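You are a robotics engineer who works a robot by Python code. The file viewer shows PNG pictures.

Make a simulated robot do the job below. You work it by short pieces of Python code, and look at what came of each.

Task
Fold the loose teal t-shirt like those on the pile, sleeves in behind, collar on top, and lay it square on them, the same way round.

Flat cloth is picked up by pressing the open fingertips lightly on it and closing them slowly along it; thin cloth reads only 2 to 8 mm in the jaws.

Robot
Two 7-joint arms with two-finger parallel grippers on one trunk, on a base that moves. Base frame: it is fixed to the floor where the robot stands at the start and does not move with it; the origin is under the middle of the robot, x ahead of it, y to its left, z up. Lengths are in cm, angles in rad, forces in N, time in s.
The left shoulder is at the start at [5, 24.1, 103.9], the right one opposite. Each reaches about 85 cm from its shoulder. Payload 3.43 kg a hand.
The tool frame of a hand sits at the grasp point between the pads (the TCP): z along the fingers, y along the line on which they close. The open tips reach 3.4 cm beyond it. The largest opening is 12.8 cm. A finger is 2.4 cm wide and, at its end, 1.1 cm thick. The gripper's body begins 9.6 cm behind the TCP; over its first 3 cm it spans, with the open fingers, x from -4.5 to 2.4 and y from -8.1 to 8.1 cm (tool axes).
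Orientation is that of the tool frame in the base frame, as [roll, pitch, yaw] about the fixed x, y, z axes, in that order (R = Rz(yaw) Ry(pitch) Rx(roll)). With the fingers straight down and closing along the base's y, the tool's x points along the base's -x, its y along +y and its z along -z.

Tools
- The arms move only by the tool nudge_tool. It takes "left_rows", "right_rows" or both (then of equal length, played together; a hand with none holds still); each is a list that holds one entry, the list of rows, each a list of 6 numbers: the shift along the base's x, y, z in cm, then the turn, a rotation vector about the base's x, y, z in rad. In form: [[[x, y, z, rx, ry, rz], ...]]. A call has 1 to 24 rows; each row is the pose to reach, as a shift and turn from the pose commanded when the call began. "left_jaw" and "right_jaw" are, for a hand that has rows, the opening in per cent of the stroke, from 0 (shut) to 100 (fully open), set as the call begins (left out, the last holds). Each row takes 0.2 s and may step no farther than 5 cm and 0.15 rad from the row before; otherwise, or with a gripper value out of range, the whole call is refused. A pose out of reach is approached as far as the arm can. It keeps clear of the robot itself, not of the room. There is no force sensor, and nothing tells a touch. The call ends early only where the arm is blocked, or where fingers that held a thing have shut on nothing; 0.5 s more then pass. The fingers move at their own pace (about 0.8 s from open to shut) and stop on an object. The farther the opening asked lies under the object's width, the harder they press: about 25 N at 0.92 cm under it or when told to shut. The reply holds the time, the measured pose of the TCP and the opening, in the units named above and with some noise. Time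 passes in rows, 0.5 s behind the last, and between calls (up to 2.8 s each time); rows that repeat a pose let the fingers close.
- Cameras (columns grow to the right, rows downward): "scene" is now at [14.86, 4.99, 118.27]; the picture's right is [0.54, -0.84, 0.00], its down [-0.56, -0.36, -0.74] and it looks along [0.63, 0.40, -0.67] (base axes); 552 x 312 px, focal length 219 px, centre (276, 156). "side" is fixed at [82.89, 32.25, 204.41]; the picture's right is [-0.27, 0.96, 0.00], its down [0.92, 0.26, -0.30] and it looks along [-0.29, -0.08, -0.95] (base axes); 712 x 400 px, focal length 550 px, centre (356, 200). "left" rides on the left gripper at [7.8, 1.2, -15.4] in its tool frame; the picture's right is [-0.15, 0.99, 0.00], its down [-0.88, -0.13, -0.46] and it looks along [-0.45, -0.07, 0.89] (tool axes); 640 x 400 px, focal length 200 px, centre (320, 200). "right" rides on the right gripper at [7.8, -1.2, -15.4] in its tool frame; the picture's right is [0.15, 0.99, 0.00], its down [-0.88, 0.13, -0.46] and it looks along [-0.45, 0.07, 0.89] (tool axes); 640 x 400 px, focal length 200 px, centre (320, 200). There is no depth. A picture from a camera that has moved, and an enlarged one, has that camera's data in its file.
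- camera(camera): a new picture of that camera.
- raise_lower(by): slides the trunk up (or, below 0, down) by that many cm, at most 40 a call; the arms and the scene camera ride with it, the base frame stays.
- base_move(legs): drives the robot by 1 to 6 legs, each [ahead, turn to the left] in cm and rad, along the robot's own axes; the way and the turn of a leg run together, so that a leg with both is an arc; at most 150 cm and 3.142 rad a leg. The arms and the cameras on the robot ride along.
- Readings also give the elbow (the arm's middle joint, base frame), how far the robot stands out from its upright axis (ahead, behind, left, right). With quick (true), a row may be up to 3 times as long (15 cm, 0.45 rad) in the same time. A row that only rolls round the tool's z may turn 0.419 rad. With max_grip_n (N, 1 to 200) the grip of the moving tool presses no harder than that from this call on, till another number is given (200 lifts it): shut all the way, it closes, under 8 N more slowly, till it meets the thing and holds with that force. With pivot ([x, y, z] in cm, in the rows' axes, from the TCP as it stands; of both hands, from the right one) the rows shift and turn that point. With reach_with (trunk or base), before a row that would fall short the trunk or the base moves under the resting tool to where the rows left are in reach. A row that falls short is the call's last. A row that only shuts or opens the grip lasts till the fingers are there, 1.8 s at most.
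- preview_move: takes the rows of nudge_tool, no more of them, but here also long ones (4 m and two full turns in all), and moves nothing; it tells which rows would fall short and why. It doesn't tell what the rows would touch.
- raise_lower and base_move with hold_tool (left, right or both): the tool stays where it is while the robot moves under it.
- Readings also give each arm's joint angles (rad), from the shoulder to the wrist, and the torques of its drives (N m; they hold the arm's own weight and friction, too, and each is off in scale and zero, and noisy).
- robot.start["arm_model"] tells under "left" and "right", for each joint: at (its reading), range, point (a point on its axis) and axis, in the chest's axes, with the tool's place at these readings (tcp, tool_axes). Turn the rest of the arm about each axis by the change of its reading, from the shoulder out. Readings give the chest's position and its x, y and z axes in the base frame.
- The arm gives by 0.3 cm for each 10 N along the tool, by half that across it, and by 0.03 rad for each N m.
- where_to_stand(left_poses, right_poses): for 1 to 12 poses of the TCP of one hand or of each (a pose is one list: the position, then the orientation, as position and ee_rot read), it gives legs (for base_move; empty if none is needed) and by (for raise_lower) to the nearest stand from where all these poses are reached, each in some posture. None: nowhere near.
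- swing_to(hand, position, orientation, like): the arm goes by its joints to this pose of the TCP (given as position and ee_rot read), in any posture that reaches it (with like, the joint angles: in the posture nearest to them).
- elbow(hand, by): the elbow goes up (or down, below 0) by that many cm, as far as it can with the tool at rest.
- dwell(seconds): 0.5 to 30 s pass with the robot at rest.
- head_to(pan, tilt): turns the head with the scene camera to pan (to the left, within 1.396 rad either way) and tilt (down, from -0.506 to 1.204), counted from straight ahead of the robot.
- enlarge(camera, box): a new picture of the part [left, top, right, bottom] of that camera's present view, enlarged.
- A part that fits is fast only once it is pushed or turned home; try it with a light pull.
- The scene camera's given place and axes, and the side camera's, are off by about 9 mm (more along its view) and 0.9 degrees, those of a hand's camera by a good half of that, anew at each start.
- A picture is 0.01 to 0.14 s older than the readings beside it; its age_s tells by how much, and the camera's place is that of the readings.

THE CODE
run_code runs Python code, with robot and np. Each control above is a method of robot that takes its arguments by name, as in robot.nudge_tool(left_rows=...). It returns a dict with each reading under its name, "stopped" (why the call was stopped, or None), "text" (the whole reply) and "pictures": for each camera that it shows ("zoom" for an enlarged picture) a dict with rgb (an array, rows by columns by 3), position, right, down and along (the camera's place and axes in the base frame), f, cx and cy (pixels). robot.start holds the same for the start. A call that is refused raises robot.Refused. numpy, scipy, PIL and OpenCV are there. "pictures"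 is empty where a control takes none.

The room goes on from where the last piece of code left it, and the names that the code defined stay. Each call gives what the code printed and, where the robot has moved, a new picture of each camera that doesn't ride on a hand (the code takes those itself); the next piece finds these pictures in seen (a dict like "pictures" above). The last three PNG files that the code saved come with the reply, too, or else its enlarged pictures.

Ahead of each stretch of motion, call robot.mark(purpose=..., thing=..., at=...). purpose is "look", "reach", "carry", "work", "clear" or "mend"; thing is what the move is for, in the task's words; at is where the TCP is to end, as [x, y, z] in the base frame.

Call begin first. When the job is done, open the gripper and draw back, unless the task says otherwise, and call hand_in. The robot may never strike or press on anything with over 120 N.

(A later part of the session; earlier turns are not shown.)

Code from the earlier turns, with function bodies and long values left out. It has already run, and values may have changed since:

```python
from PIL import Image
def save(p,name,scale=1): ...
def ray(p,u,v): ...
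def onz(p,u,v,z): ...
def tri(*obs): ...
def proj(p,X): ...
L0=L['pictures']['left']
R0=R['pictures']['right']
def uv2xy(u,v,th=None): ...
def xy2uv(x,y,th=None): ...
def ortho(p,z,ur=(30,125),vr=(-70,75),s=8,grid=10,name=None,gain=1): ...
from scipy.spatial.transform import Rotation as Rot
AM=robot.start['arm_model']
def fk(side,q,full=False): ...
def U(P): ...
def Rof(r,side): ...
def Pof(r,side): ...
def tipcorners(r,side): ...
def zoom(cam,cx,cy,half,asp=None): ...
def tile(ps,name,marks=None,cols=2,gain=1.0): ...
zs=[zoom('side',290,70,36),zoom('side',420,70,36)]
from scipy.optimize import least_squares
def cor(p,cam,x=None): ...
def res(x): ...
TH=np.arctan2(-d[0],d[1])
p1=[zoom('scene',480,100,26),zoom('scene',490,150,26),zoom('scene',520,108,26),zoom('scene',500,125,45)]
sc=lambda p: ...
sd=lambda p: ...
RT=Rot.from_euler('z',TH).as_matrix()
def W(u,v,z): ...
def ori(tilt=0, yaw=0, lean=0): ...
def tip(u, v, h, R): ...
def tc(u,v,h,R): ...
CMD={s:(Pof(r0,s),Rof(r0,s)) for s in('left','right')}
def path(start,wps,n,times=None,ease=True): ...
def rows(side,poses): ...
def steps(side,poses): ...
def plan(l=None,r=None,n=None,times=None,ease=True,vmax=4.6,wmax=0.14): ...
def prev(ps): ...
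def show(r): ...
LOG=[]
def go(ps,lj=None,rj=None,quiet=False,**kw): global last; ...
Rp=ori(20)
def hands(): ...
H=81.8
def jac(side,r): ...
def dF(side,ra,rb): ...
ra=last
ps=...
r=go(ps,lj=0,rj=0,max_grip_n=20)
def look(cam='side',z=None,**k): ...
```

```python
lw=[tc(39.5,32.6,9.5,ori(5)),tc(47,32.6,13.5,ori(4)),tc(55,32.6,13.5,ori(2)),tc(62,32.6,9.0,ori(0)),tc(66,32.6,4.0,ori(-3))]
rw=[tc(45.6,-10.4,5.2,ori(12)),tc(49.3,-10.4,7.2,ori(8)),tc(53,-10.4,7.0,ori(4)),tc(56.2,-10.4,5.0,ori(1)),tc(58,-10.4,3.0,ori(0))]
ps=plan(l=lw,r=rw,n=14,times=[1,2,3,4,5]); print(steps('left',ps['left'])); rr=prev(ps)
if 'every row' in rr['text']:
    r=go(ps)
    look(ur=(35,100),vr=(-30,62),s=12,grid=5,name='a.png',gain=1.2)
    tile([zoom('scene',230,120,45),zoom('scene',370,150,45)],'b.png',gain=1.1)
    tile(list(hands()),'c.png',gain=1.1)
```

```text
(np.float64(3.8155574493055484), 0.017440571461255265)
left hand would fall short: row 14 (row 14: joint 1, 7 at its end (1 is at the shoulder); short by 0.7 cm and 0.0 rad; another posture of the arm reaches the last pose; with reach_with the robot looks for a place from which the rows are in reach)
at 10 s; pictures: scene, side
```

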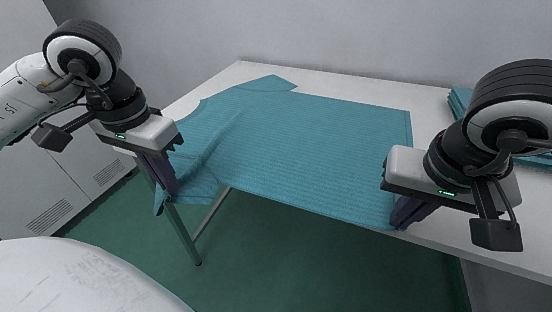

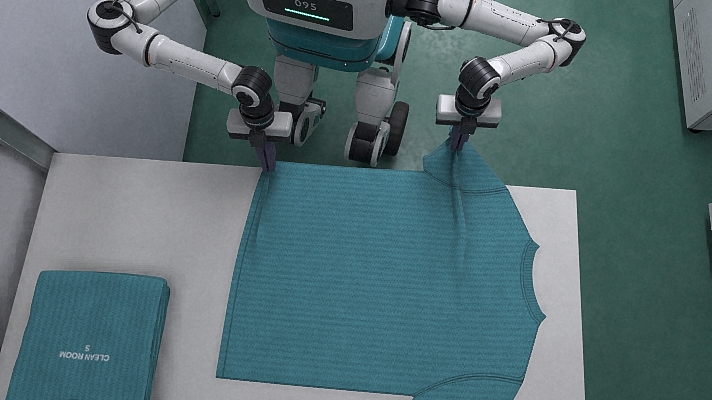

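```python
lw=[tc(39.5,32.6,9.5,ori(5)),tc(47,32.6,13.5,ori(4,2)),tc(55,32.6,13.5,ori(3,6)),tc(62,32.6,9.0,ori(2,11)),tc(66,32.6,4.0,ori(0,15))]
ps=plan(l=lw,r=rw,n=14,times=[1,2,3,4,5]); rr=prev(ps)
if 'every row' in rr['text']:
    r=go(ps)
    look(ur=(35,100),vr=(-30,62),s=12,grid=5,name='a.png',gain=1.2)
    tile([zoom('scene',230,120,45),zoom('scene',370,150,45)],'b.png',gain=1.1)
    tile(list(hands()),'c.png',gain=1.1)
```

```text
every row is in reach
left tip [65.99 32.62  3.96] err [-0.02  0.01 -0.04] rot err 0.005 gap 0.36 elbow [ 36.   36.1 113.3]
   q [-1.133, 2.456, 0.853, 0.799, -1.038, 1.517, -2.707] tau [14.67, 3.04, 3.95, -2.74, -0.09, -0.04, 0.08]
right tip [ 57.98 -10.42   2.95] err [-0.02 -0.02 -0.05] rot err 0.001 gap 0.36 elbow [ 30.7 -22.7 108.6]
   q [1.733, -0.195, -1.637, 0.494, -1.408, 1.663, -2.653] tau [18.21, 2.08, 3.51, -0.63, -0.15, -0.09, 0.01]
t 13.3 stopped None base [0.3, -0.01, -0.002] chest [-0.01, -0.01, 103.92]
b.png tile 552 312
c.png tile 640 400
at 13 s; pictures: scene, side, a.png, b.png, c.png
```

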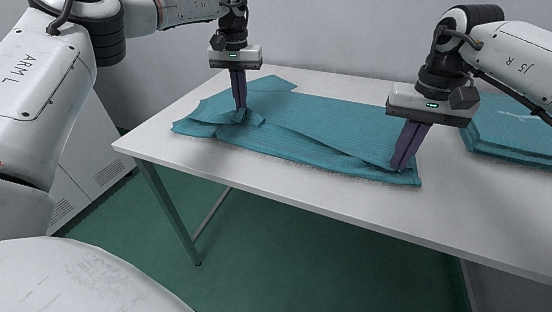

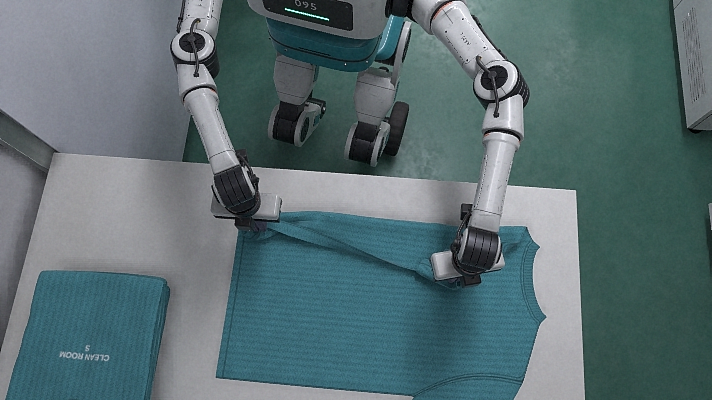

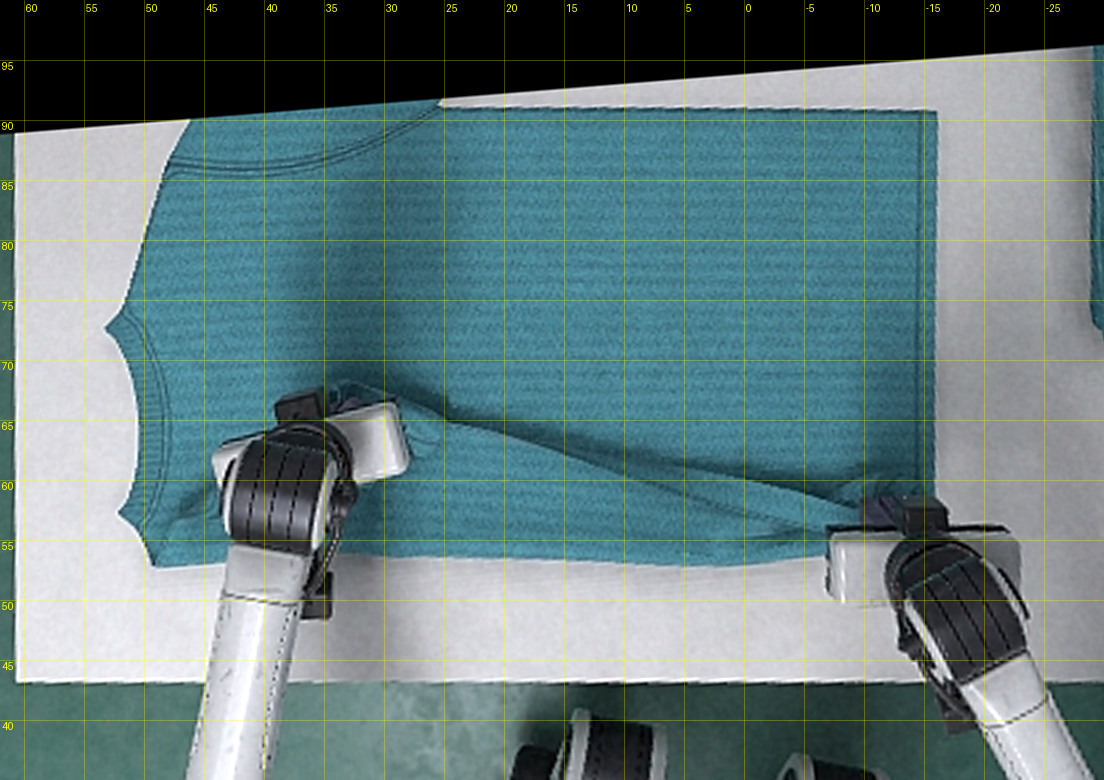

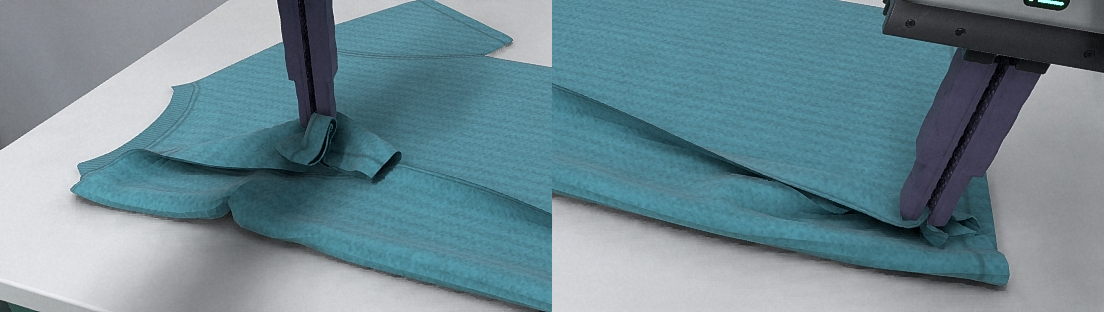

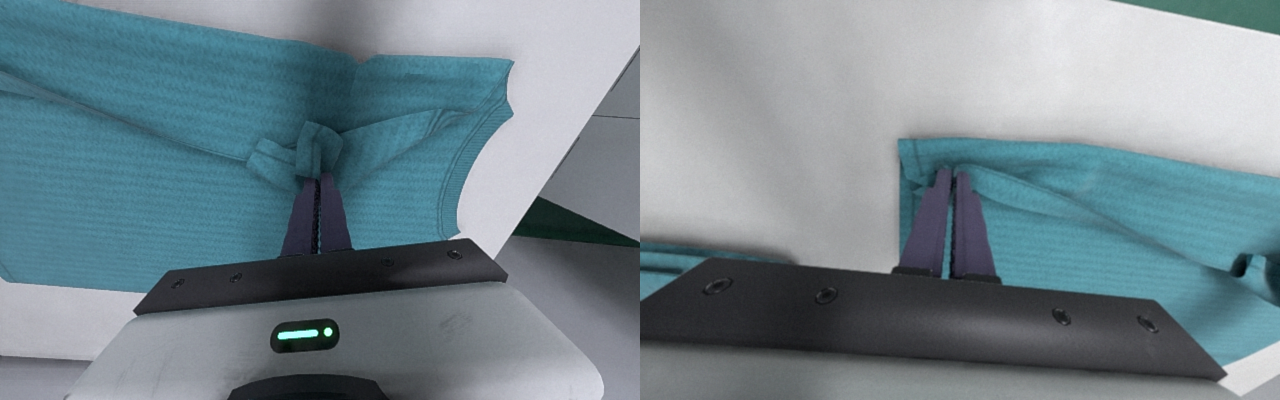

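```python
r=go(plan(l=[tc(66.8,32.8,2.6,ori(0,15))],r=[tc(58.3,-10.6,2.0,ori(0))],n=2),quiet=True)
robot.mark(purpose='clear',thing='loose teal t-shirt, near flap',at=list(tc(67,34,7,ori(8,15))[0]))
ps=plan(l=[tc(67.6,33.6,3.0,ori(2,15)),tc(69,34,8,ori(10,15))],r=[tc(59.0,-12,2.4,ori(2)),tc(61,-12.4,8,ori(10))],n=5,times=[1,2])
ps={s:[CMD[s]]+p for s,p in ps.items()}
rr=prev(ps)
r=go(ps,lj=4.2,rj=4.2)
look(ur=(35,100),vr=(-30,62),s=12,grid=5,name='a.png',gain=1.2)
tile([zoom('scene',230,120,45),zoom('scene',370,150,45)],'b.png',gain=1.1)
tile(list(hands()),'c.png',gain=1.1)
```

```text
every row is in reach
left tip [69.02 34.06  8.05] err [0.02 0.07 0.05] rot err 0.003 gap 4.18 elbow [ 34.7  36.5 116. ]
   q [-0.998, 2.456, 0.731, 0.857, -1.028, 1.389, -2.695] tau [13.4, 4.95, 4.05, -3.39, -0.02, -0.04, -0.05]
right tip [ 61.01 -12.39   8.03] err [0.01 0.01 0.03] rot err 0.002 gap 4.18 elbow [ 30.1 -26.4 111.4]
   q [1.824, -0.077, -1.623, 0.672, -1.452, 1.576, -2.594] tau [18.07, 1.8, 4.63, -1.55, -0.23, -0.1, 0.0]
t 16.7 stopped None base [0.3, -0.01, -0.002] chest [-0.0, 0.0, 103.85]
b.png tile 552 312
c.png tile 640 400
at 17 s; pictures: scene, side, a.png, b.png, c.png
```

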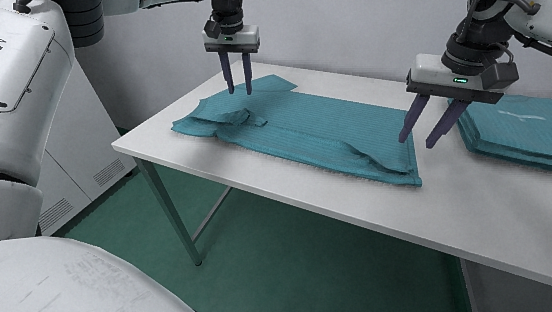

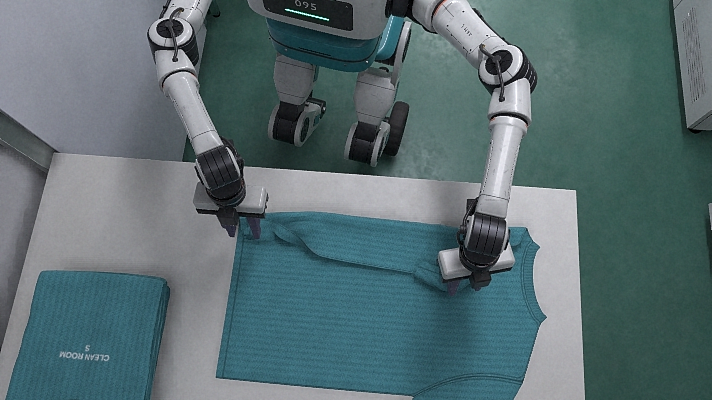

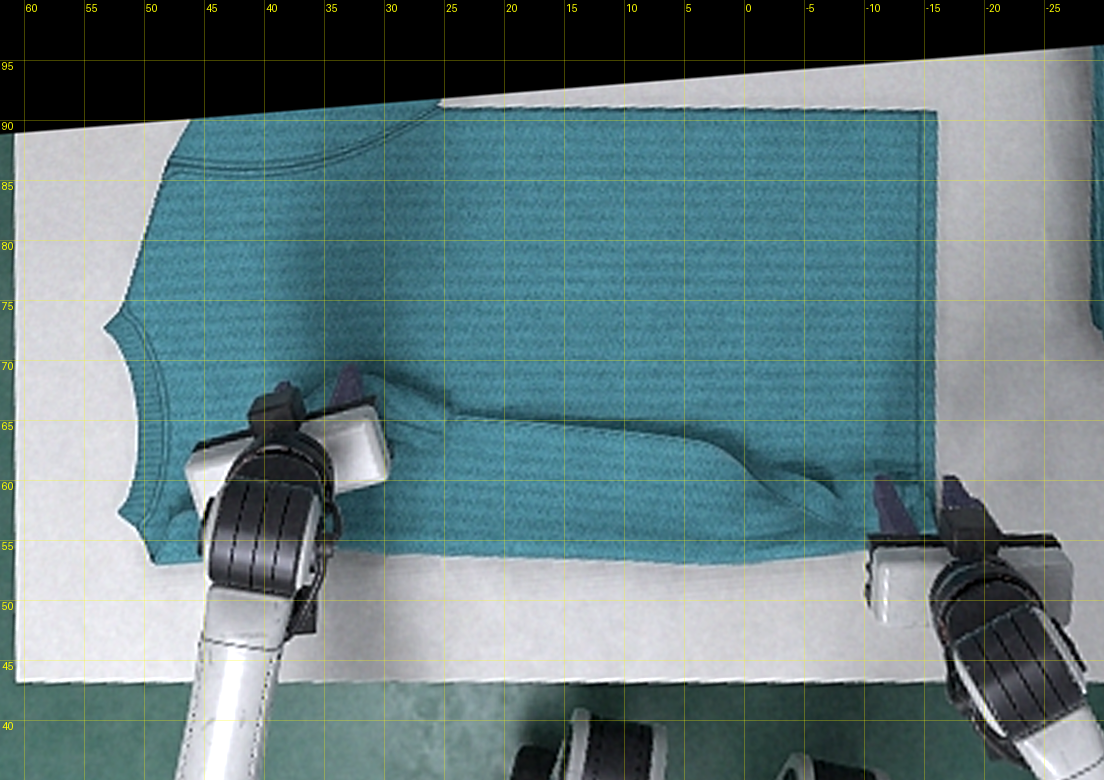

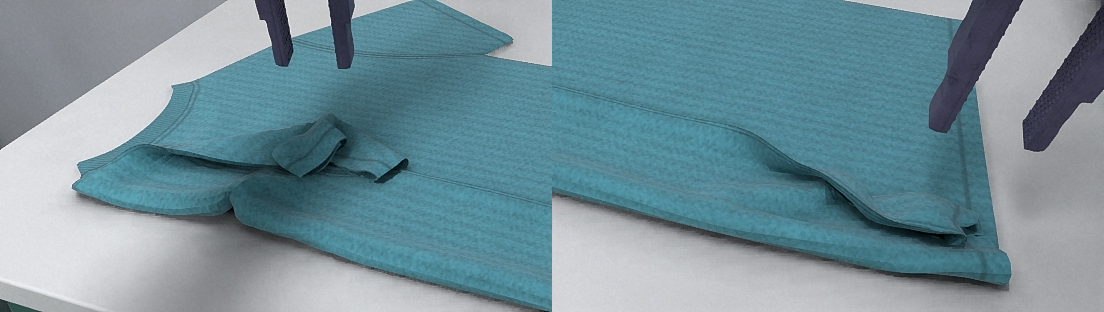

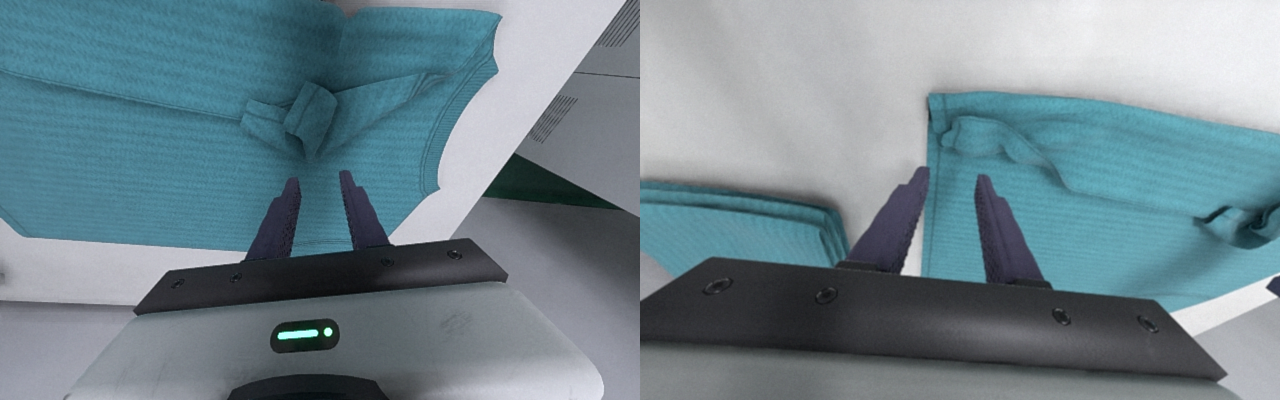

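```python
q=[zoom('right',345,135,45),zoom('left',320,115,60)]
tile(q,'a.png',gain=1.25)
q2=[zoom('scene',385,168,26),zoom('scene',228,120,26)]
I=[Image.fromarray(p['rgb']).resize((828,468),Image.LANCZOS) for p in q2]
J=Image.new('RGB',(1656,468));J.paste(I[0],(0,0));J.paste(I[1],(828,0));J.save('b.png')
A=ortho(cor(q[0],'right'),H+1.0,ur=(50,70),vr=(-20,8),s=25,grid=2,gain=1.3);B=ortho(cor(q[1],'left'),H+1.0,ur=(50,72),vr=(18,55),s=25,grid=2,gain=1.3)
J=Image.new('RGB',(A.width+B.width,B.height));J.paste(B,(0,0));J.paste(A,(B.width,50));J.save('c.png')
```

```text
a.png tile 640 400
at 17 s; pictures: a.png, b.png, c.png
```

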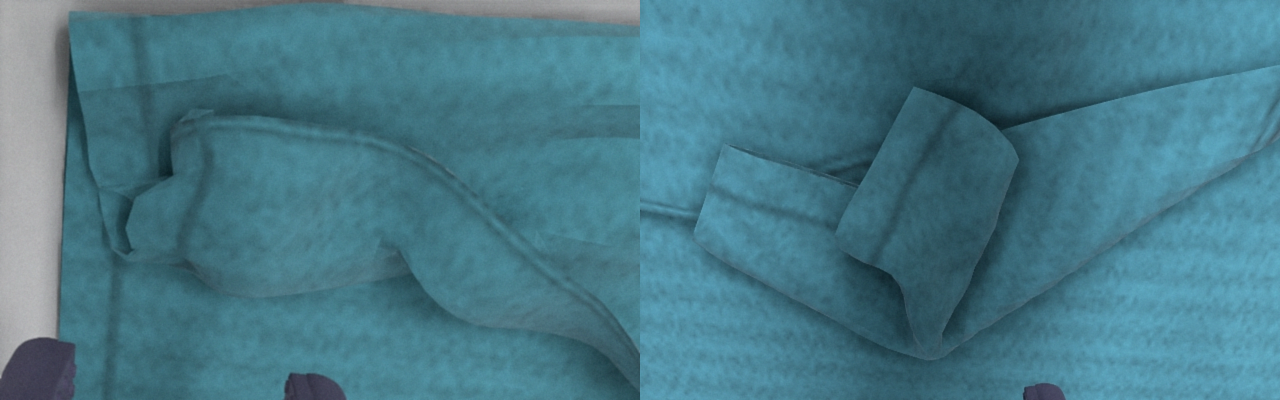

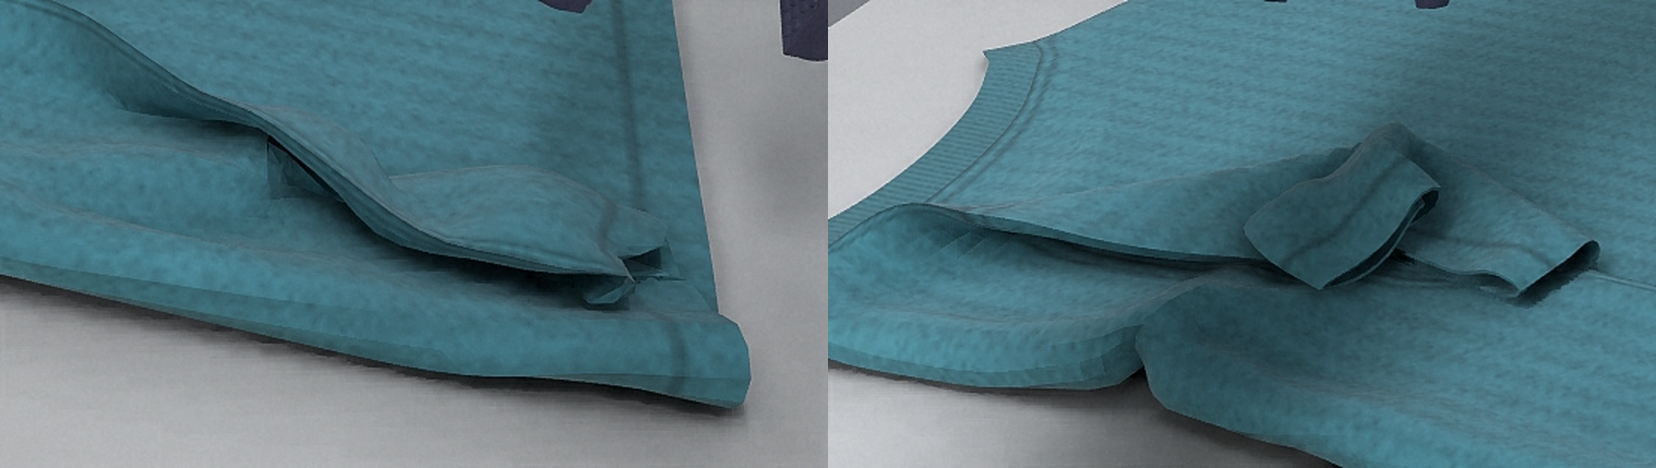

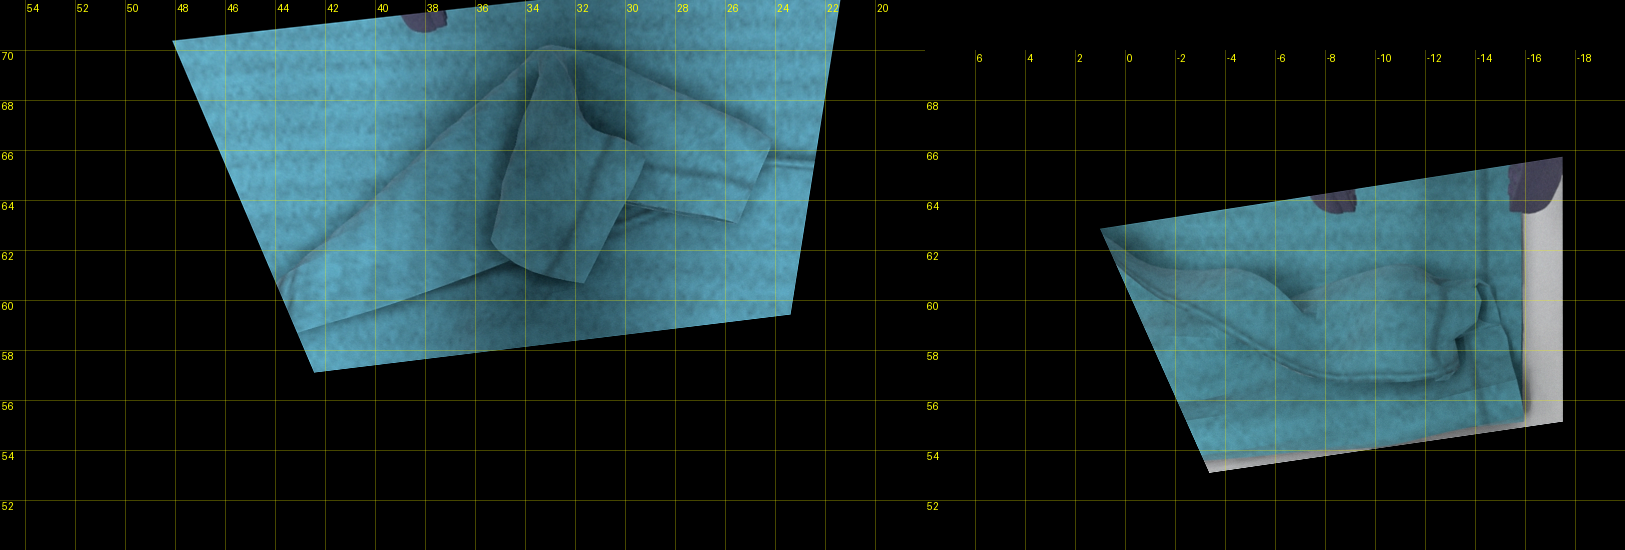

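```python
# pelvis bolts from the start pictures
for n,o in dict(b1=((sd(zs[0]),668,171),(cor(R0,'right'),220+754/1.7/(640/220),0+(135/1.7-(400-110*640/220)/2)/(640/220)),),).items(): pass
print(U(onz(sd(zs[0]),668,171,82)))
for px in ((668,171),(779,156)):
    print([ (z,onz(sd(zs[0]),*px,z).round(1)[:2].tolist()) for z in (70,75,80,85)])
print('bolt1',tri((sd(zs[0]),668,171),(cor(L0,'left'),716/1.7/2,305/1.7/2)))
print('bolt2',tri((sd(zs[0]),779,156),(cor(L0,'left'),792/1.7/2,243/1.7/2)))
def ik(side,pose,base,q0,zc=103.9,w=0.02):
    bu,bv,bh=base; Rb=RT@Rot.from_euler('z',bh,degrees=True).as_matrix(); Pb=W(bu,bv,zc)
    P=Rb.T@(pose[0]-Pb); R=Rb.T@pose[1]; rg=np.array(AM[side]['range']); q0=np.clip(q0,rg[:,0]+.06,rg[:,1]-.06)
    def f(q):
        p,T=fk(side,q); return np.r_[p-P,25*Rot.from_matrix(T@R.T).as_rotvec(),w*(q-q0)]
    s=least_squares(f,q0,bounds=(rg[:,0]+.05,rg[:,1]-.05),max_nfev=80)
    pts_=fk(side,s.x,True)[2]
    return s.x,float(np.linalg.norm(s.fun[:6])),(RT.T@(Rb@pts_.T+Pb[:,None])).T
def chain(side,poses,base,q=None,zc=103.9,names=None):
    q=np.array(last[side+'_joint angles']) if q is None else q
    for i,p in enumerate(poses):
        q,e,pt=ik(side,p,base,q,zc); print(side,names[i] if names else i,'err %.2f'%e,q.round(2),'elbow',pt[3].round(0),'wrist',pt[5].round(0))
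    return q
B=(22.3,15,8)
chain('right',[tc(70,5,9,ori(5,-30)),tc(55.5,-10.5,1,ori(0,-90)),tc(61,-10.5,1,ori(0,-90)),tc(75,-12,5,ori(10,-45)),tip(89.5,-13,0.3,ori(22,0)),tc(80,-11,9,ori(40,0)),tc(72,-11,2,ori(55,0))],B)
chain('left',[tc(65,55,9,ori(5,45)),tc(59.5,34,1,ori(0,90)),tc(70,34,1,ori(0,90)),tc(82,34,5,ori(20,45)),tip(99,32,0.3,ori(45,0)),tc(80,32,15,ori(50,0)),tc(63,32,2,ori(55,0))],B);
```

```text
[14.3  4.6 82. ]
[(70, [6.2, 5.0]), (75, [9.0, 6.0]), (80, [11.9, 7.0]), (85, [14.8, 8.0])]
[(70, [3.9, 10.1]), (75, [6.8, 10.9]), (80, [9.8, 11.7]), (85, [12.7, 12.5])]
bolt1 (array([13.9,  7.7, 83.6]), [0.03, 0.03])
bolt2 (array([11.5, 12.3, 82.8]), [0.2, 0.2])
right 0 err 0.00 [ 2.02  0.63 -1.72  1.74 -1.28  1.65 -1.39] elbow [ 56. -21. 115.] wrist [ 68.   6. 118.]
right 1 err 0.00 [ 2.02  1.39 -1.79  2.41 -1.36  1.66 -0.41] elbow [ 42. -37. 107.] wrist [ 55. -10. 110.]
right 2 err 0.00 [ 1.98  1.28 -1.81  2.21 -1.39  1.63 -0.51] elbow [ 45. -36. 108.] wrist [ 61. -10. 110.]
right 3 err 0.00 [ 1.98  0.99 -1.81  1.75 -1.51  1.65 -1.49] elbow [ 51. -30. 111.] wrist [ 72.  -9. 113.]
right 4 err 0.00 [ 1.8   0.88 -1.82  1.34 -1.63  1.22 -2.52] elbow [ 54. -28. 108.] wrist [ 80. -13. 108.]
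right 5 err 0.00 [ 1.94  1.26 -1.72  2.13 -1.97  1.32 -2.08] elbow [ 45. -35. 108.] wrist [ 63. -11. 111.]
right 6 err 3.74 [ 0.8   1.48 -0.96  2.46 -2.59  1.16 -1.84] elbow [ 39. -38. 102.] wrist [ 54. -12. 100.]
left 0 err 0.00 [-0.61  2.35  0.64  1.67 -1.05  1.37 -1.97] elbow [ 35.  63. 121.] wrist [ 63.  53. 118.]
left 1 err 0.00 [-1.06  2.52  1.17  1.99 -1.22  1.34 -0.47] elbow [ 45.  59. 116.] wrist [ 59.  34. 110.]
left 2 err 4.34 [-1.1   2.52  1.15  1.74 -1.22  1.27 -0.71] elbow [ 45.  59. 115.] wrist [ 66.  38. 110.]
left 3 err 10.37 [-1.1   2.52  1.21  1.72 -1.58  1.21 -1.45] elbow [ 45.  59. 115.] wrist [ 66.  38. 112.]
left 4 err 14.87 [-1.1   2.52  0.91  1.63 -2.    0.46 -1.96] elbow [ 45.  60. 115.] wrist [ 69.  44. 104.]
left 5 err 0.58 [-1.1   2.52  1.37  1.96 -2.04  1.19 -1.8 ] elbow [ 45.  59. 115.] wrist [ 59.  33. 114.]
left 6 err 5.14 [-1.1   2.52  1.02  2.46 -2.42  1.28 -1.22] elbow [ 45.  60. 115.] wrist [ 47.  32. 102.]
at 17 s; pictures: none, as the robot has not moved
```

```python
show(last)
B=(23.5,15,8)
qLgood=np.array([2.0,0.9,1.8,1.8,1.4,1.6,0.6])
for s,q in(('left',qLgood),('left',np.array([2.0,0.9,-1.3,1.8,-1.4,1.6,-0.6])),('left',np.array([2.0,0.9,1.8,1.8,-1.4,1.6,-0.6]))):
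    P,T,pt,ax=fk(s,q,True); print(q,P.round(1),T[:,2].round(2),T[:,0].round(2),pt[3].round(0))
def allik(side,pose,base,n=40,zc=103.9,seed=0):
    rng=np.random.default_rng(seed); rg=np.array(AM[side]['range']); out={}
    for i in range(n):
        q,e,pt=ik(side,pose,base,rng.uniform(rg[:,0],rg[:,1]),zc,w=0.002)
        if e<0.05:
            key=(q[1]>1.57,q[5]>0); m=np.min(np.minimum(q-rg[:,0],rg[:,1]-q))
            if key not in out or m>out[key][0]: out[key]=(m,q,pt)
    for k,(m,q,pt) in out.items(): print(side,k,'margin %.2f'%m,q.round(2),'elbow',pt[3].round(0))
    return out
o=allik('left',tc(59.5,34,6,ori(0,90)),B)
o=allik('left',tip(99,32,0.3,ori(45,0)),B)
```

```text
left tip [69.02 34.06  8.05] err [0.02 0.07 0.05] rot err 0.003 gap 4.18 elbow [ 34.7  36.5 116. ]
   q [-0.998, 2.456, 0.731, 0.857, -1.028, 1.389, -2.695] tau [13.4, 4.95, 4.05, -3.39, -0.02, -0.04, -0.05]
right tip [ 61.01 -12.39   8.03] err [0.01 0.01 0.03] rot err 0.002 gap 4.18 elbow [ 30.1 -26.4 111.4]
   q [1.824, -0.077, -1.623, 0.672, -1.452, 1.576, -2.594] tau [18.07, 1.8, 4.63, -1.55, -0.23, -0.1, 0.0]
t 16.7 stopped None base [0.3, -0.01, -0.002] chest [-0.0, 0.0, 103.85]
[2.  0.9 1.8 1.8 1.4 1.6 0.6] [ 12.8  56.6 -28.8] [ 0.51 -0.3  -0.81] [-0.86 -0.15 -0.49] [21. 50.  7.]
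[ 2.   0.9 -1.3  1.8 -1.4  1.6 -0.6] [48.7 19.8  4.2] [ 0.45 -0.25 -0.86] [-0.07 -0.97  0.24] [24. 47.  9.]
[ 2.   0.9  1.8  1.8 -1.4  1.6 -0.6] [-13.6  63.2   8.9] [-0.61 -0.03  0.79] [-0.78 -0.18 -0.6 ] [21. 50.  7.]
left (np.False_, np.True_) margin 0.24 [ 1.74  0.68 -1.4   1.99 -1.33  1.77 -0.36] elbow [ 47.  61. 109.]
left (np.True_, np.False_) margin 0.08 [-1.    2.48  1.28  1.99  2.   -1.46  2.68] elbow [ 44.  60. 117.]
left (np.True_, np.True_) margin 0.07 [-0.96  2.49  1.23  1.99 -1.12  1.43 -0.48] elbow [ 44.  60. 118.]
left (np.False_, np.False_) margin 0.31 [ 2.1   0.67 -1.82  1.99  1.98 -1.49  2.69] elbow [ 45.  60. 116.]
left (np.False_, np.False_) margin 0.59 [ 1.53  0.19 -1.55  0.94  1.   -0.94  0.79] elbow [ 55.  48. 103.]
left (np.False_, np.True_) margin 0.59 [ 1.52  0.19 -1.53  0.94 -2.16  0.95 -2.36] elbow [ 55.  48. 102.]
at 17 s; pictures: none, as the robot has not moved
```

```python
def fwd(p,legs):
    x_,y_,h=p
    for d,a in legs:
        if abs(a)<1e-6: x_+=d*np.cos(h); y_+=d*np.sin(h)
        else: x_+=d/a*(np.sin(h+a)-np.sin(h)); y_+=-d/a*(np.cos(h+a)-np.cos(h)); h+=a
    return np.array([x_,y_,h])
p0=last['robot x, y, heading']; g=np.r_[uv2xy(23.3,15),TH+np.radians(8)]
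mk=lambda s:[[4.0,s[0]],[s[1],0.0],[5.0,s[2]]]
s_=least_squares(lambda s:(fwd(p0,mk(s))-g)*[1,1,30],[0.8,18,-0.5]).x
legs=[[float(a),float(b)] for a,b in mk(s_)]; print(legs)
robot.mark(purpose='reach',thing='loose teal t-shirt, rolled edge of the near flap',at=list(tc(59.5,34,1,ori(0,90))[0]))
r=robot.base_move(legs=legs); last=r; LOG.append(r)
def resync(r):
    for s in('left','right'): CMD[s]=(Pof(r,s),Rof(r,s))
def base(r=None):
    r=r or last; b=r['robot x, y, heading']; return tuple(np.r_[xy2uv(b[0],b[1]),np.degrees(b[2]-TH)].round(2))
resync(r); show(r); print(base(),r['stands out'])
look(ur=(10,100),vr=(-30,80),s=10,grid=5,name='a.png',gain=1.2)
```

```text
[[4.0, 0.8927726177134642], [19.097512413633723, 0.0], [5.0, -0.549918804571701]]
left tip [74.73 72.13  8.03] err [0. 0. 0.] rot err 0.0 gap 4.18 elbow [ 41.9  62.1 116.1]
   q [-0.997, 2.456, 0.728, 0.857, -1.028, 1.388, -2.695] tau [13.9, 4.28, 4.0, -3.48, -0.03, -0.13, 0.01]
right tip [83.95 25.93  7.98] err [0. 0. 0.] rot err 0.0 gap 4.18 elbow [ 60.3   1.8 111.4]
   q [1.822, -0.075, -1.621, 0.675, -1.452, 1.576, -2.59] tau [17.54, 2.43, 4.29, -0.98, -0.25, -0.21, 0.03]
t 22.4 stopped None base [19.34, 20.05, 0.369] chest [19.06, 19.74, 103.85]
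(np.float64(22.96), np.float64(15.78), np.float64(9.61)) [65.0, 28.0, 53.0, 30.0]
at 22 s; pictures: scene, side, a.png
```

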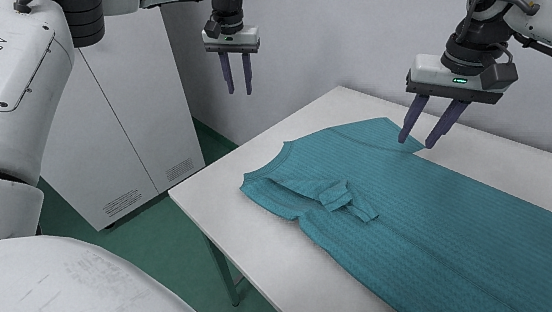

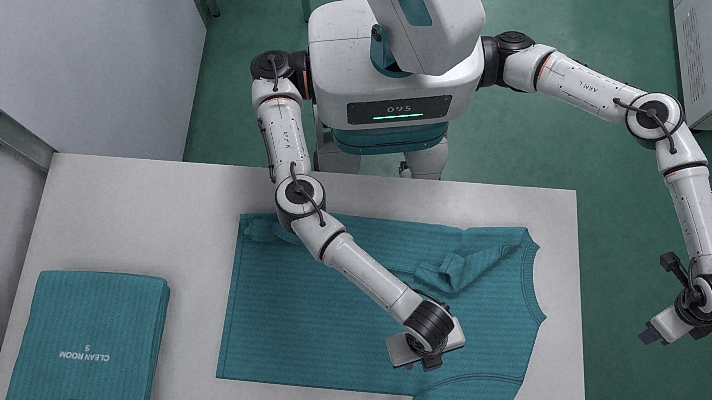

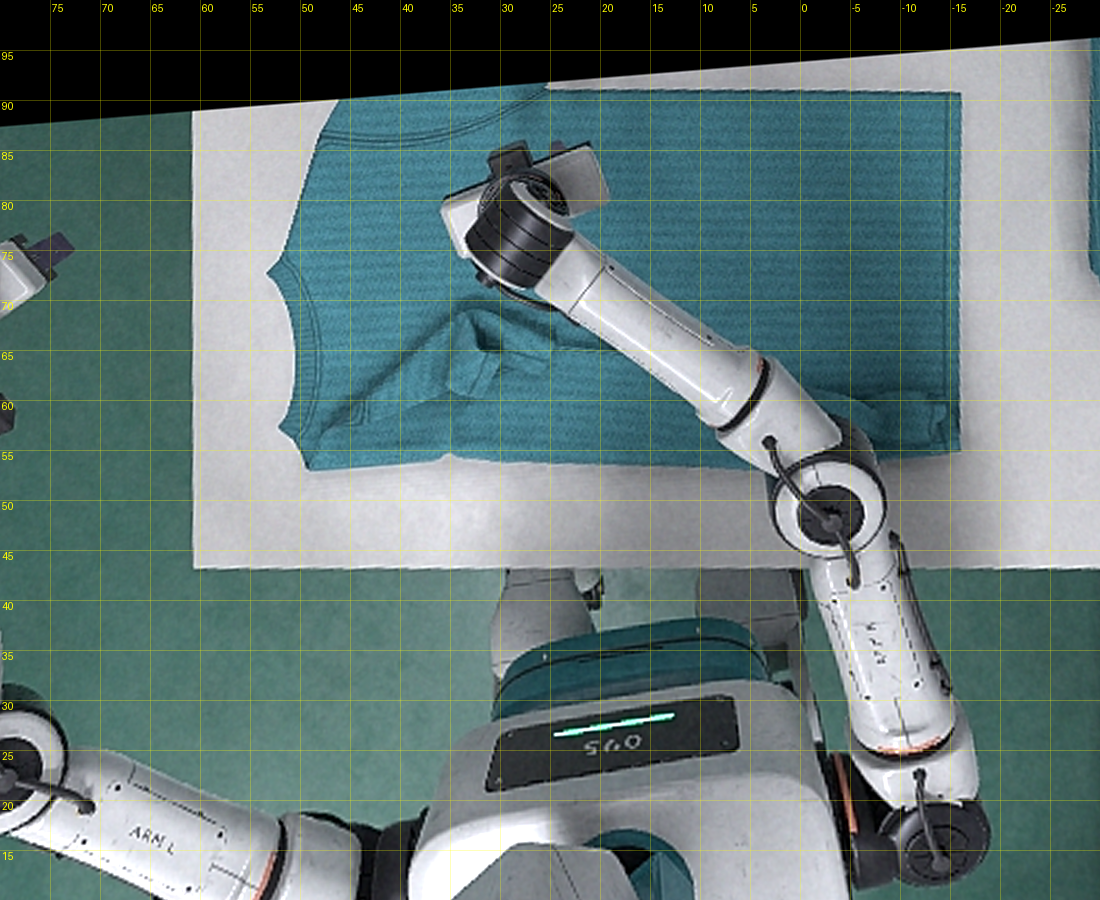

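```python
robot.mark(purpose='look',thing='loose teal t-shirt',at=list(CMD['right'][0]))
r=robot.head_to(pan=-0.17,tilt=0.85); last=r
look('scene',ur=(40,115),vr=(-60,65),s=9,grid=5,name='a.png',gain=1.1)
B=base(); q0=np.array(last['left_joint angles'])
goal=tc(59.5,35,7,ori(0,90))
for el in (np.array([1.74,0.68,-1.4,1.99,-1.33,1.77,-0.36]),np.array([2.1,0.7,-1.8,1.99,-1.2,1.5,-0.4])):
    q1,e,pt=ik('left',goal,B,el); print(q1.round(2),e)
    Rb=Rot.from_euler('z',B[2],degrees=True).as_matrix()
    for t in np.linspace(0,1,7):
        P,T,pp,_=fk('left',q0+t*(q1-q0),True); print((Rb@P+[B[0],B[1],103.9]).round(0),(Rb@T[:,2]).round(2),(Rb@pp[3]+[B[0],B[1],103.9]).round(0))
```

```text
[ 1.75  0.63 -1.39  1.93 -1.33  1.78 -0.4 ] 2.387662066142074e-06
[75. 72. 93.] [ 0.14  0.1  -0.99] [ 42.  62. 116.]
[60. 84. 98.] [ 0.13  0.11 -0.98] [ 30.  67. 118.]
[51. 84. 91.] [ 0.16 -0.1  -0.98] [ 22.  70. 112.]
[52. 74. 83.] [ 0.16 -0.38 -0.91] [ 21.  71. 103.]
[59. 58. 82.] [ 0.04 -0.54 -0.84] [28. 70. 98.]
[62. 43. 88.] [-0.09 -0.41 -0.91] [ 39.  67. 100.]
[59. 35. 92.] [-0. -0. -1.] [ 46.  61. 109.]
[ 2.08  0.63 -1.78  1.93 -1.15  1.53 -0.49] 4.0279517628169365e-06
[75. 72. 93.] [ 0.14  0.1  -0.99] [ 42.  62. 116.]
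[60. 85. 98.] [ 0.18  0.13 -0.98] [ 29.  67. 119.]
[51. 85. 91.] [ 0.25 -0.1  -0.96] [ 21.  70. 112.]
[55. 73. 83.] [ 0.27 -0.42 -0.87] [ 21.  71. 103.]
[63. 55. 84.] [ 0.14 -0.6  -0.79] [30. 71. 99.]
[63. 40. 90.] [-0.04 -0.46 -0.89] [ 40.  67. 104.]
[59. 35. 92.] [-0.  0. -1.] [ 44.  61. 116.]
at 24 s; pictures: scene, side, a.png
```

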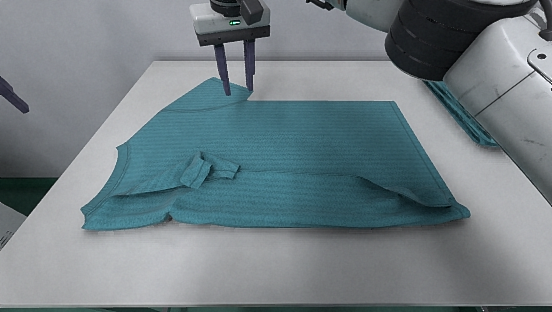

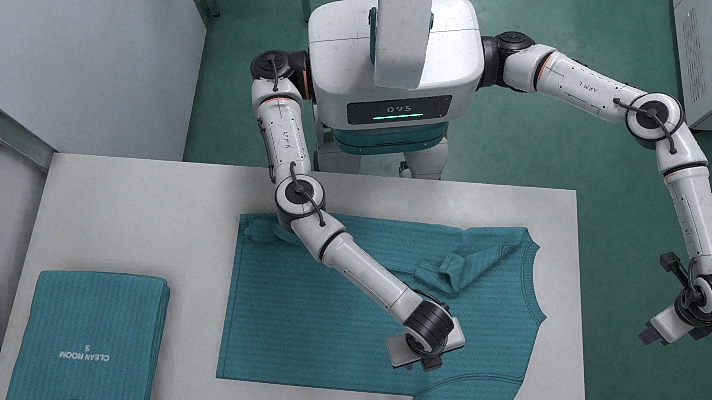

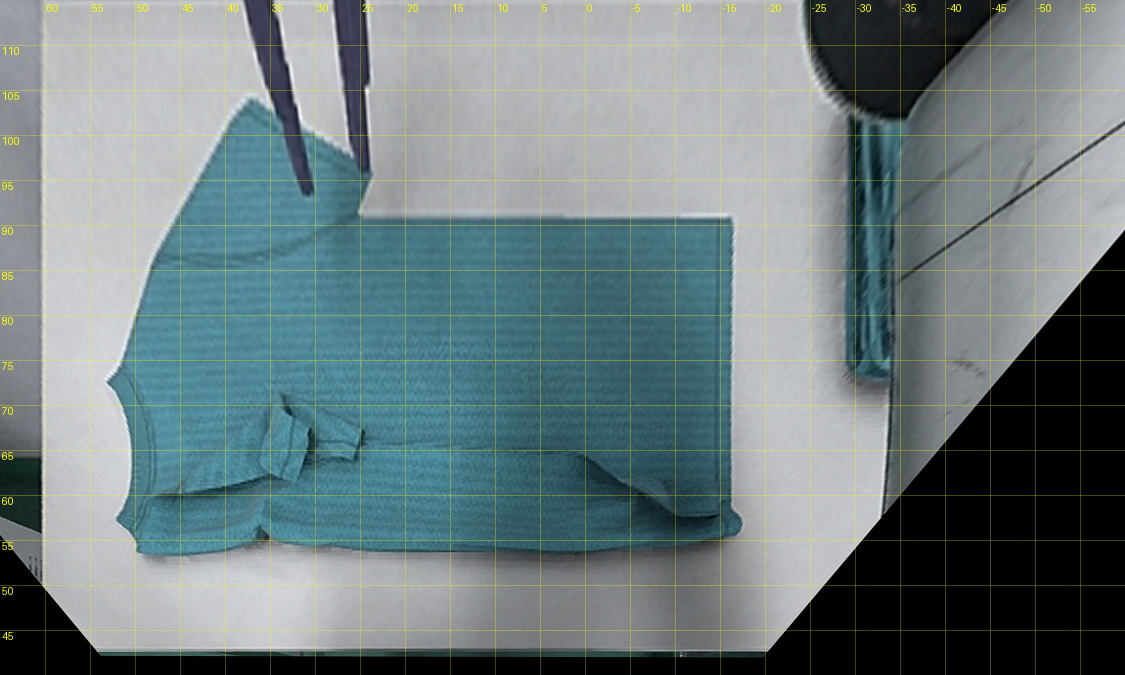

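```python
robot.mark(purpose='mend',thing='loose teal t-shirt: smooth the rolled hem edge and sleeve of the near flap',at=list(tc(55.6,-10,0.6,ori(0,-90))[0]))
ps=plan(r=[tc(70,3,9,ori(5,-40)),tc(55.6,-10,4.0,ori(0,-90,0))]); print(len(ps['right'])); rr=prev(ps)
goal=tc(60,42,17,ori(0,80))
q1,e,pt=ik('left',goal,B,np.array([2.2,0.7,-1.8,1.99,-1.2,1.5,-0.4])); print(q1.round(2),e)
for t in np.linspace(0,1,7):
    P,T,pp,_=fk('left',q0+t*(q1-q0),True); print((Rb@P+[B[0],B[1],103.9]).round(0),(Rb@T[:,2]).round(2),(Rb@pp[3]+[B[0],B[1],103.9]).round(0))
if 'every row' in rr['text']:
    r=go(ps,rj=0)
    try:
        r=robot.swing_to(hand='left',position=[float(v) for v in goal[0]],orientation=[float(v) for v in Rot.from_matrix(goal[1]).as_euler('xyz')],like=[float(v) for v in q1])
        last=r; CMD['left']=goal; show(r)
    except robot.Refused as e: print('refused',e)
```

```text
18
every row is in reach
[ 2.23  0.74 -1.71  1.74 -1.04  1.79 -0.89] 1.6684580067213113e-05
[75. 72. 93.] [ 0.14  0.1  -0.99] [ 42.  62. 116.]
[ 60.  85. 101.] [ 0.19  0.12 -0.97] [ 29.  67. 119.]
[50. 85. 95.] [ 0.28 -0.11 -0.95] [ 20.  70. 113.]
[53. 76. 88.] [ 0.31 -0.43 -0.85] [ 20.  71. 105.]
[61. 61. 90.] [ 0.16 -0.61 -0.78] [ 28.  71. 101.]
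[63. 48. 96.] [-0.02 -0.47 -0.88] [ 37.  69. 107.]
[ 60.  42. 102.] [ 0.  0. -1.] [ 40.  63. 118.]
left tip [74.73 72.09  8.05] err [ 0.   -0.03  0.02] rot err 0.003 gap 4.18 elbow [ 41.9  62.1 116.1]
   q [-0.998, 2.456, 0.728, 0.857, -1.026, 1.388, -2.695] tau [14.22, 4.75, 4.0, -3.24, -0.12, -0.18, 0.05]
right tip [55.61 -9.98  3.99] err [ 0.   -0.01 -0.01] rot err 0.007 gap 0.0 elbow [ 42.4 -36.4 106.5]
   q [2.026, 1.428, -1.663, 2.403, -1.258, 1.754, -0.401] tau [5.52, -2.55, 5.35, -1.74, -0.01, 0.0, -0.04]
t 27.9 stopped None base [19.34, 20.05, 0.369] chest [19.05, 19.73, 103.88]
left tip [60.05 42.04 16.99] err [ 0.03  0.04 -0.01] rot err 0.004 gap 4.18 elbow [ 39.4  62.7 118.2]
   q [2.217, 0.745, -1.707, 1.735, -1.054, 1.791, -0.897] tau [9.95, -1.32, 5.8, -2.45, -0.04, -0.09, 0.03]
right tip [55.61 -9.96  4.  ] err [0.01 0.02 0.  ] rot err 0.006 gap 0.0 elbow [ 42.5 -36.4 106.6]
   q [2.019, 1.424, -1.66, 2.402, -1.258, 1.756, -0.403] tau [5.87, -1.87, 5.2, -1.68, -0.1, -0.06, 0.0]
t 34.4 stopped None base [19.34, 20.05, 0.369] chest [19.06, 19.76, 103.91]
at 34 s; pictures: scene, side
```

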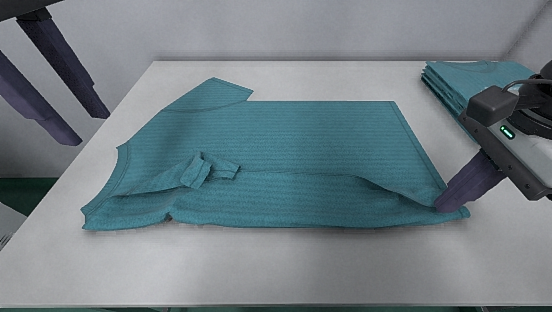

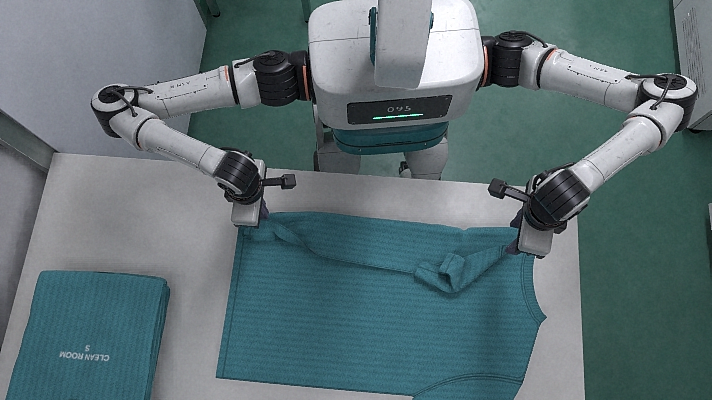

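```python
hl,hr=hands()
q=[zoom('left',330,130,70),zoom('right',320,175,60)]
tile([hl,hr]+q,'a.png',gain=1.15)
pz=[zoom('scene',480,80,40),zoom('scene',195,180,40)]
tile(pz,'b.png',gain=1.15)
C1=robot.camera(camera='scene')['pictures']['scene']
```

```text
a.png tile 640 400
b.png tile 552 312
at 34 s; pictures: a.png, b.png
```

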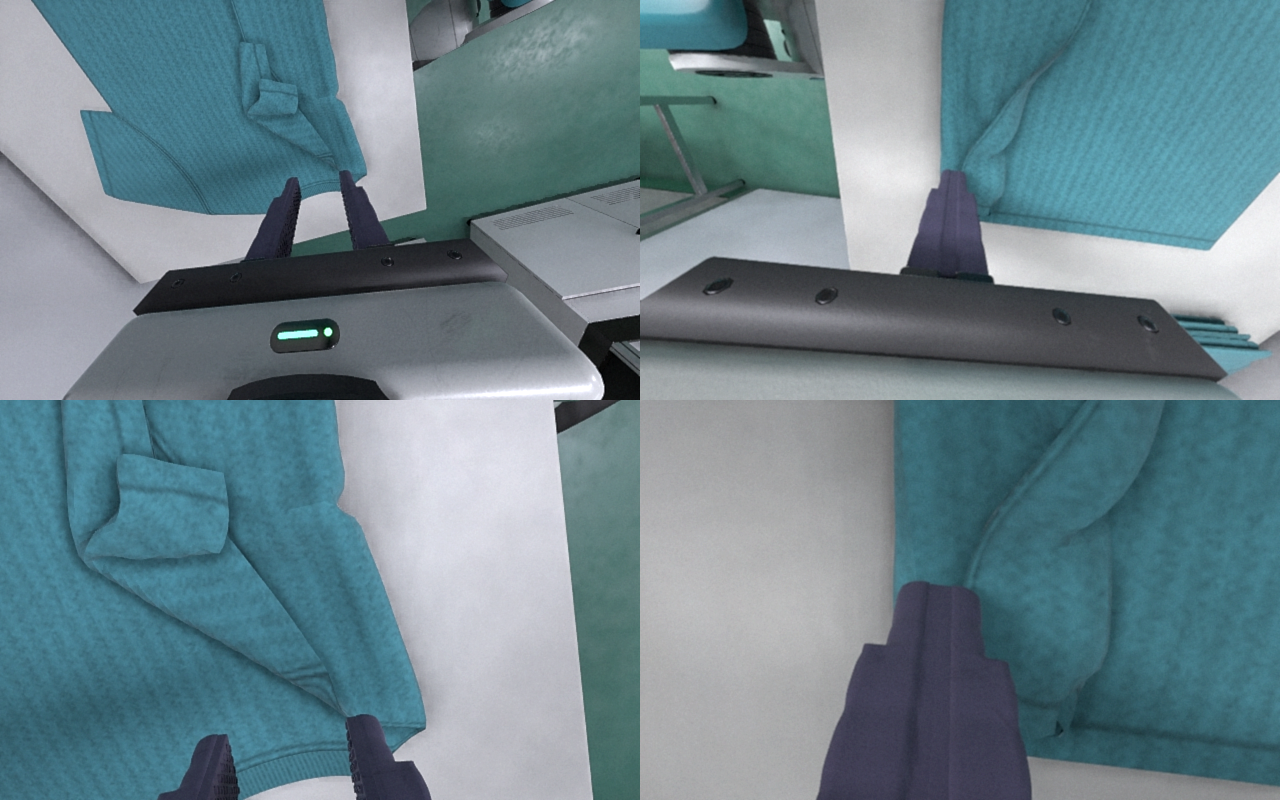

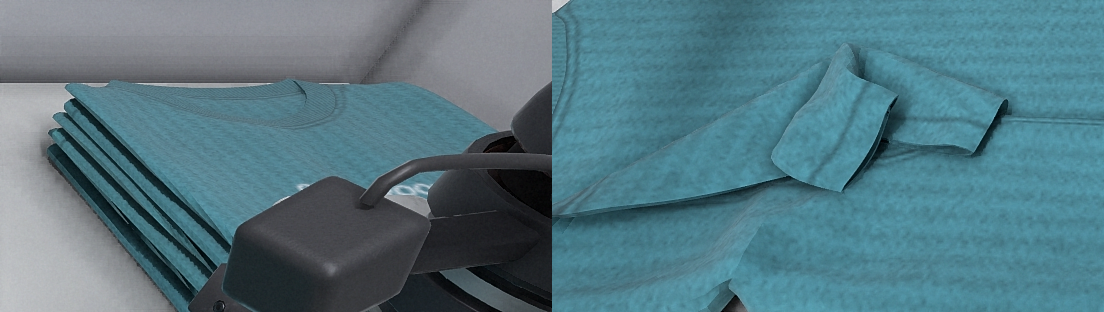

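```python
lc=lambda p:cor(p,'left'); rc=lambda p:cor(p,'right')
def T3(n,*o):
    X,e=tri(*o); u=U(X); print(n,u[:2],'h %.1f'%(u[2]-H),e); return u
T3('pile far-left',(sc(p1[0]),108,76),(sc(pz[0]),65,86))
T3('pile collar L',(sc(p1[0]),203,86),(sc(pz[0]),112,81))
T3('pile collar R',(sc(p1[0]),519,125),(sc(pz[0]),296,80))
print('far right',U(onz(sc(pz[0]),405,82,87.3)))
T3('sleeve tip',(lc(q[0]),223,73),(sc(pz[1]),290,192))
T3('tip piece corner',(lc(q[0]),121,53),(sc(pz[1]),345,95))
T3('apex',(lc(q[0]),84,152),(sc(pz[1]),295,43))
T3('wing edge',(lc(q[0]),231,139),(sc(pz[1]),236,177))
print('wall corner',U(onz(sc(pz[0]),350,82,H)), 'table far', U(onz(sc(C1),155,61,H)))
```

```text
pile far-left [103.6 -28.3] h 5.6 [0.02, 0.02]
pile collar L [106.7 -34.1] h 4.6 [0.01, 0.01]
pile collar R [106.3 -48.6] h 4.9 [0.02, 0.02]
far right [104.7 -55.8  87.3]
sleeve tip [60.6 31.6] h 1.5 [0.06, 0.06]
tip piece corner [64.9 29.4] h 3.6 [0.08, 0.08]
apex [68.9 32.9] h 3.1 [0.04, 0.04]
wing edge [61.5 34.6] h 1.4 [0.21, 0.21]
wall corner [116.7 -63.8  81.8] table far [116.1  60.4  81.8]
at 34 s; pictures: none, as the robot has not moved
```

```python
def ori2(fw=0,lf=0,yaw=0):
    return RT@Rot.from_euler('y',-fw,degrees=True).as_matrix()@Rot.from_euler('x',lf,degrees=True).as_matrix()@Rot.from_euler('z',yaw,degrees=True).as_matrix()@np.diag([-1.,1,-1])
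RL=ori2(3,0,90); RR=ori2(3,0,-90)
r=go(plan(l=[tc(58.6,34.5,6,RL),tc(58.6,33.6,3.0,RL)],r=[tc(55.4,-10,3.4,RR),tc(55.2,-10,3.0,RR)],n=6,times=[3,4]),lj=0,quiet=True); ra=r
r=go(plan(l=[tc(58.6,33.6,0.6,RL)],r=[tc(55.2,-10,0.6,RR)],n=3))
for s in('left','right'): print(s,dF(s,ra,r))
tile([zoom('left',320,170,80),zoom('right',320,170,80)],'a.png',gain=1.2)
```

```text
left tip [58.6  33.55  0.7 ] err [-0.01 -0.06  0.09] rot err 0.005 gap 0.0 elbow [ 44.7  60.4 114.4]
   q [2.002, 0.62, -1.859, 2.065, -1.328, 1.368, -0.36] tau [9.45, -0.75, 4.78, -1.39, 0.01, -0.14, 0.0]
right tip [55.2  -9.99  0.74] err [ 0.01 -0.    0.14] rot err 0.005 gap 0.0 elbow [ 41.  -36.9 105.4]
   q [1.946, 1.482, -1.696, 2.494, -1.396, 1.672, -0.384] tau [3.89, -1.22, 3.83, -0.49, -0.14, -0.08, -0.02]
t 37.0 stopped None base [19.34, 20.05, 0.369] chest [19.02, 19.75, 103.89]
left [-1.3  0.1 -2.4]
right [-1.4 -0.3 -4.5]
a.png tile 640 400
at 37 s; pictures: scene, side, a.png
```

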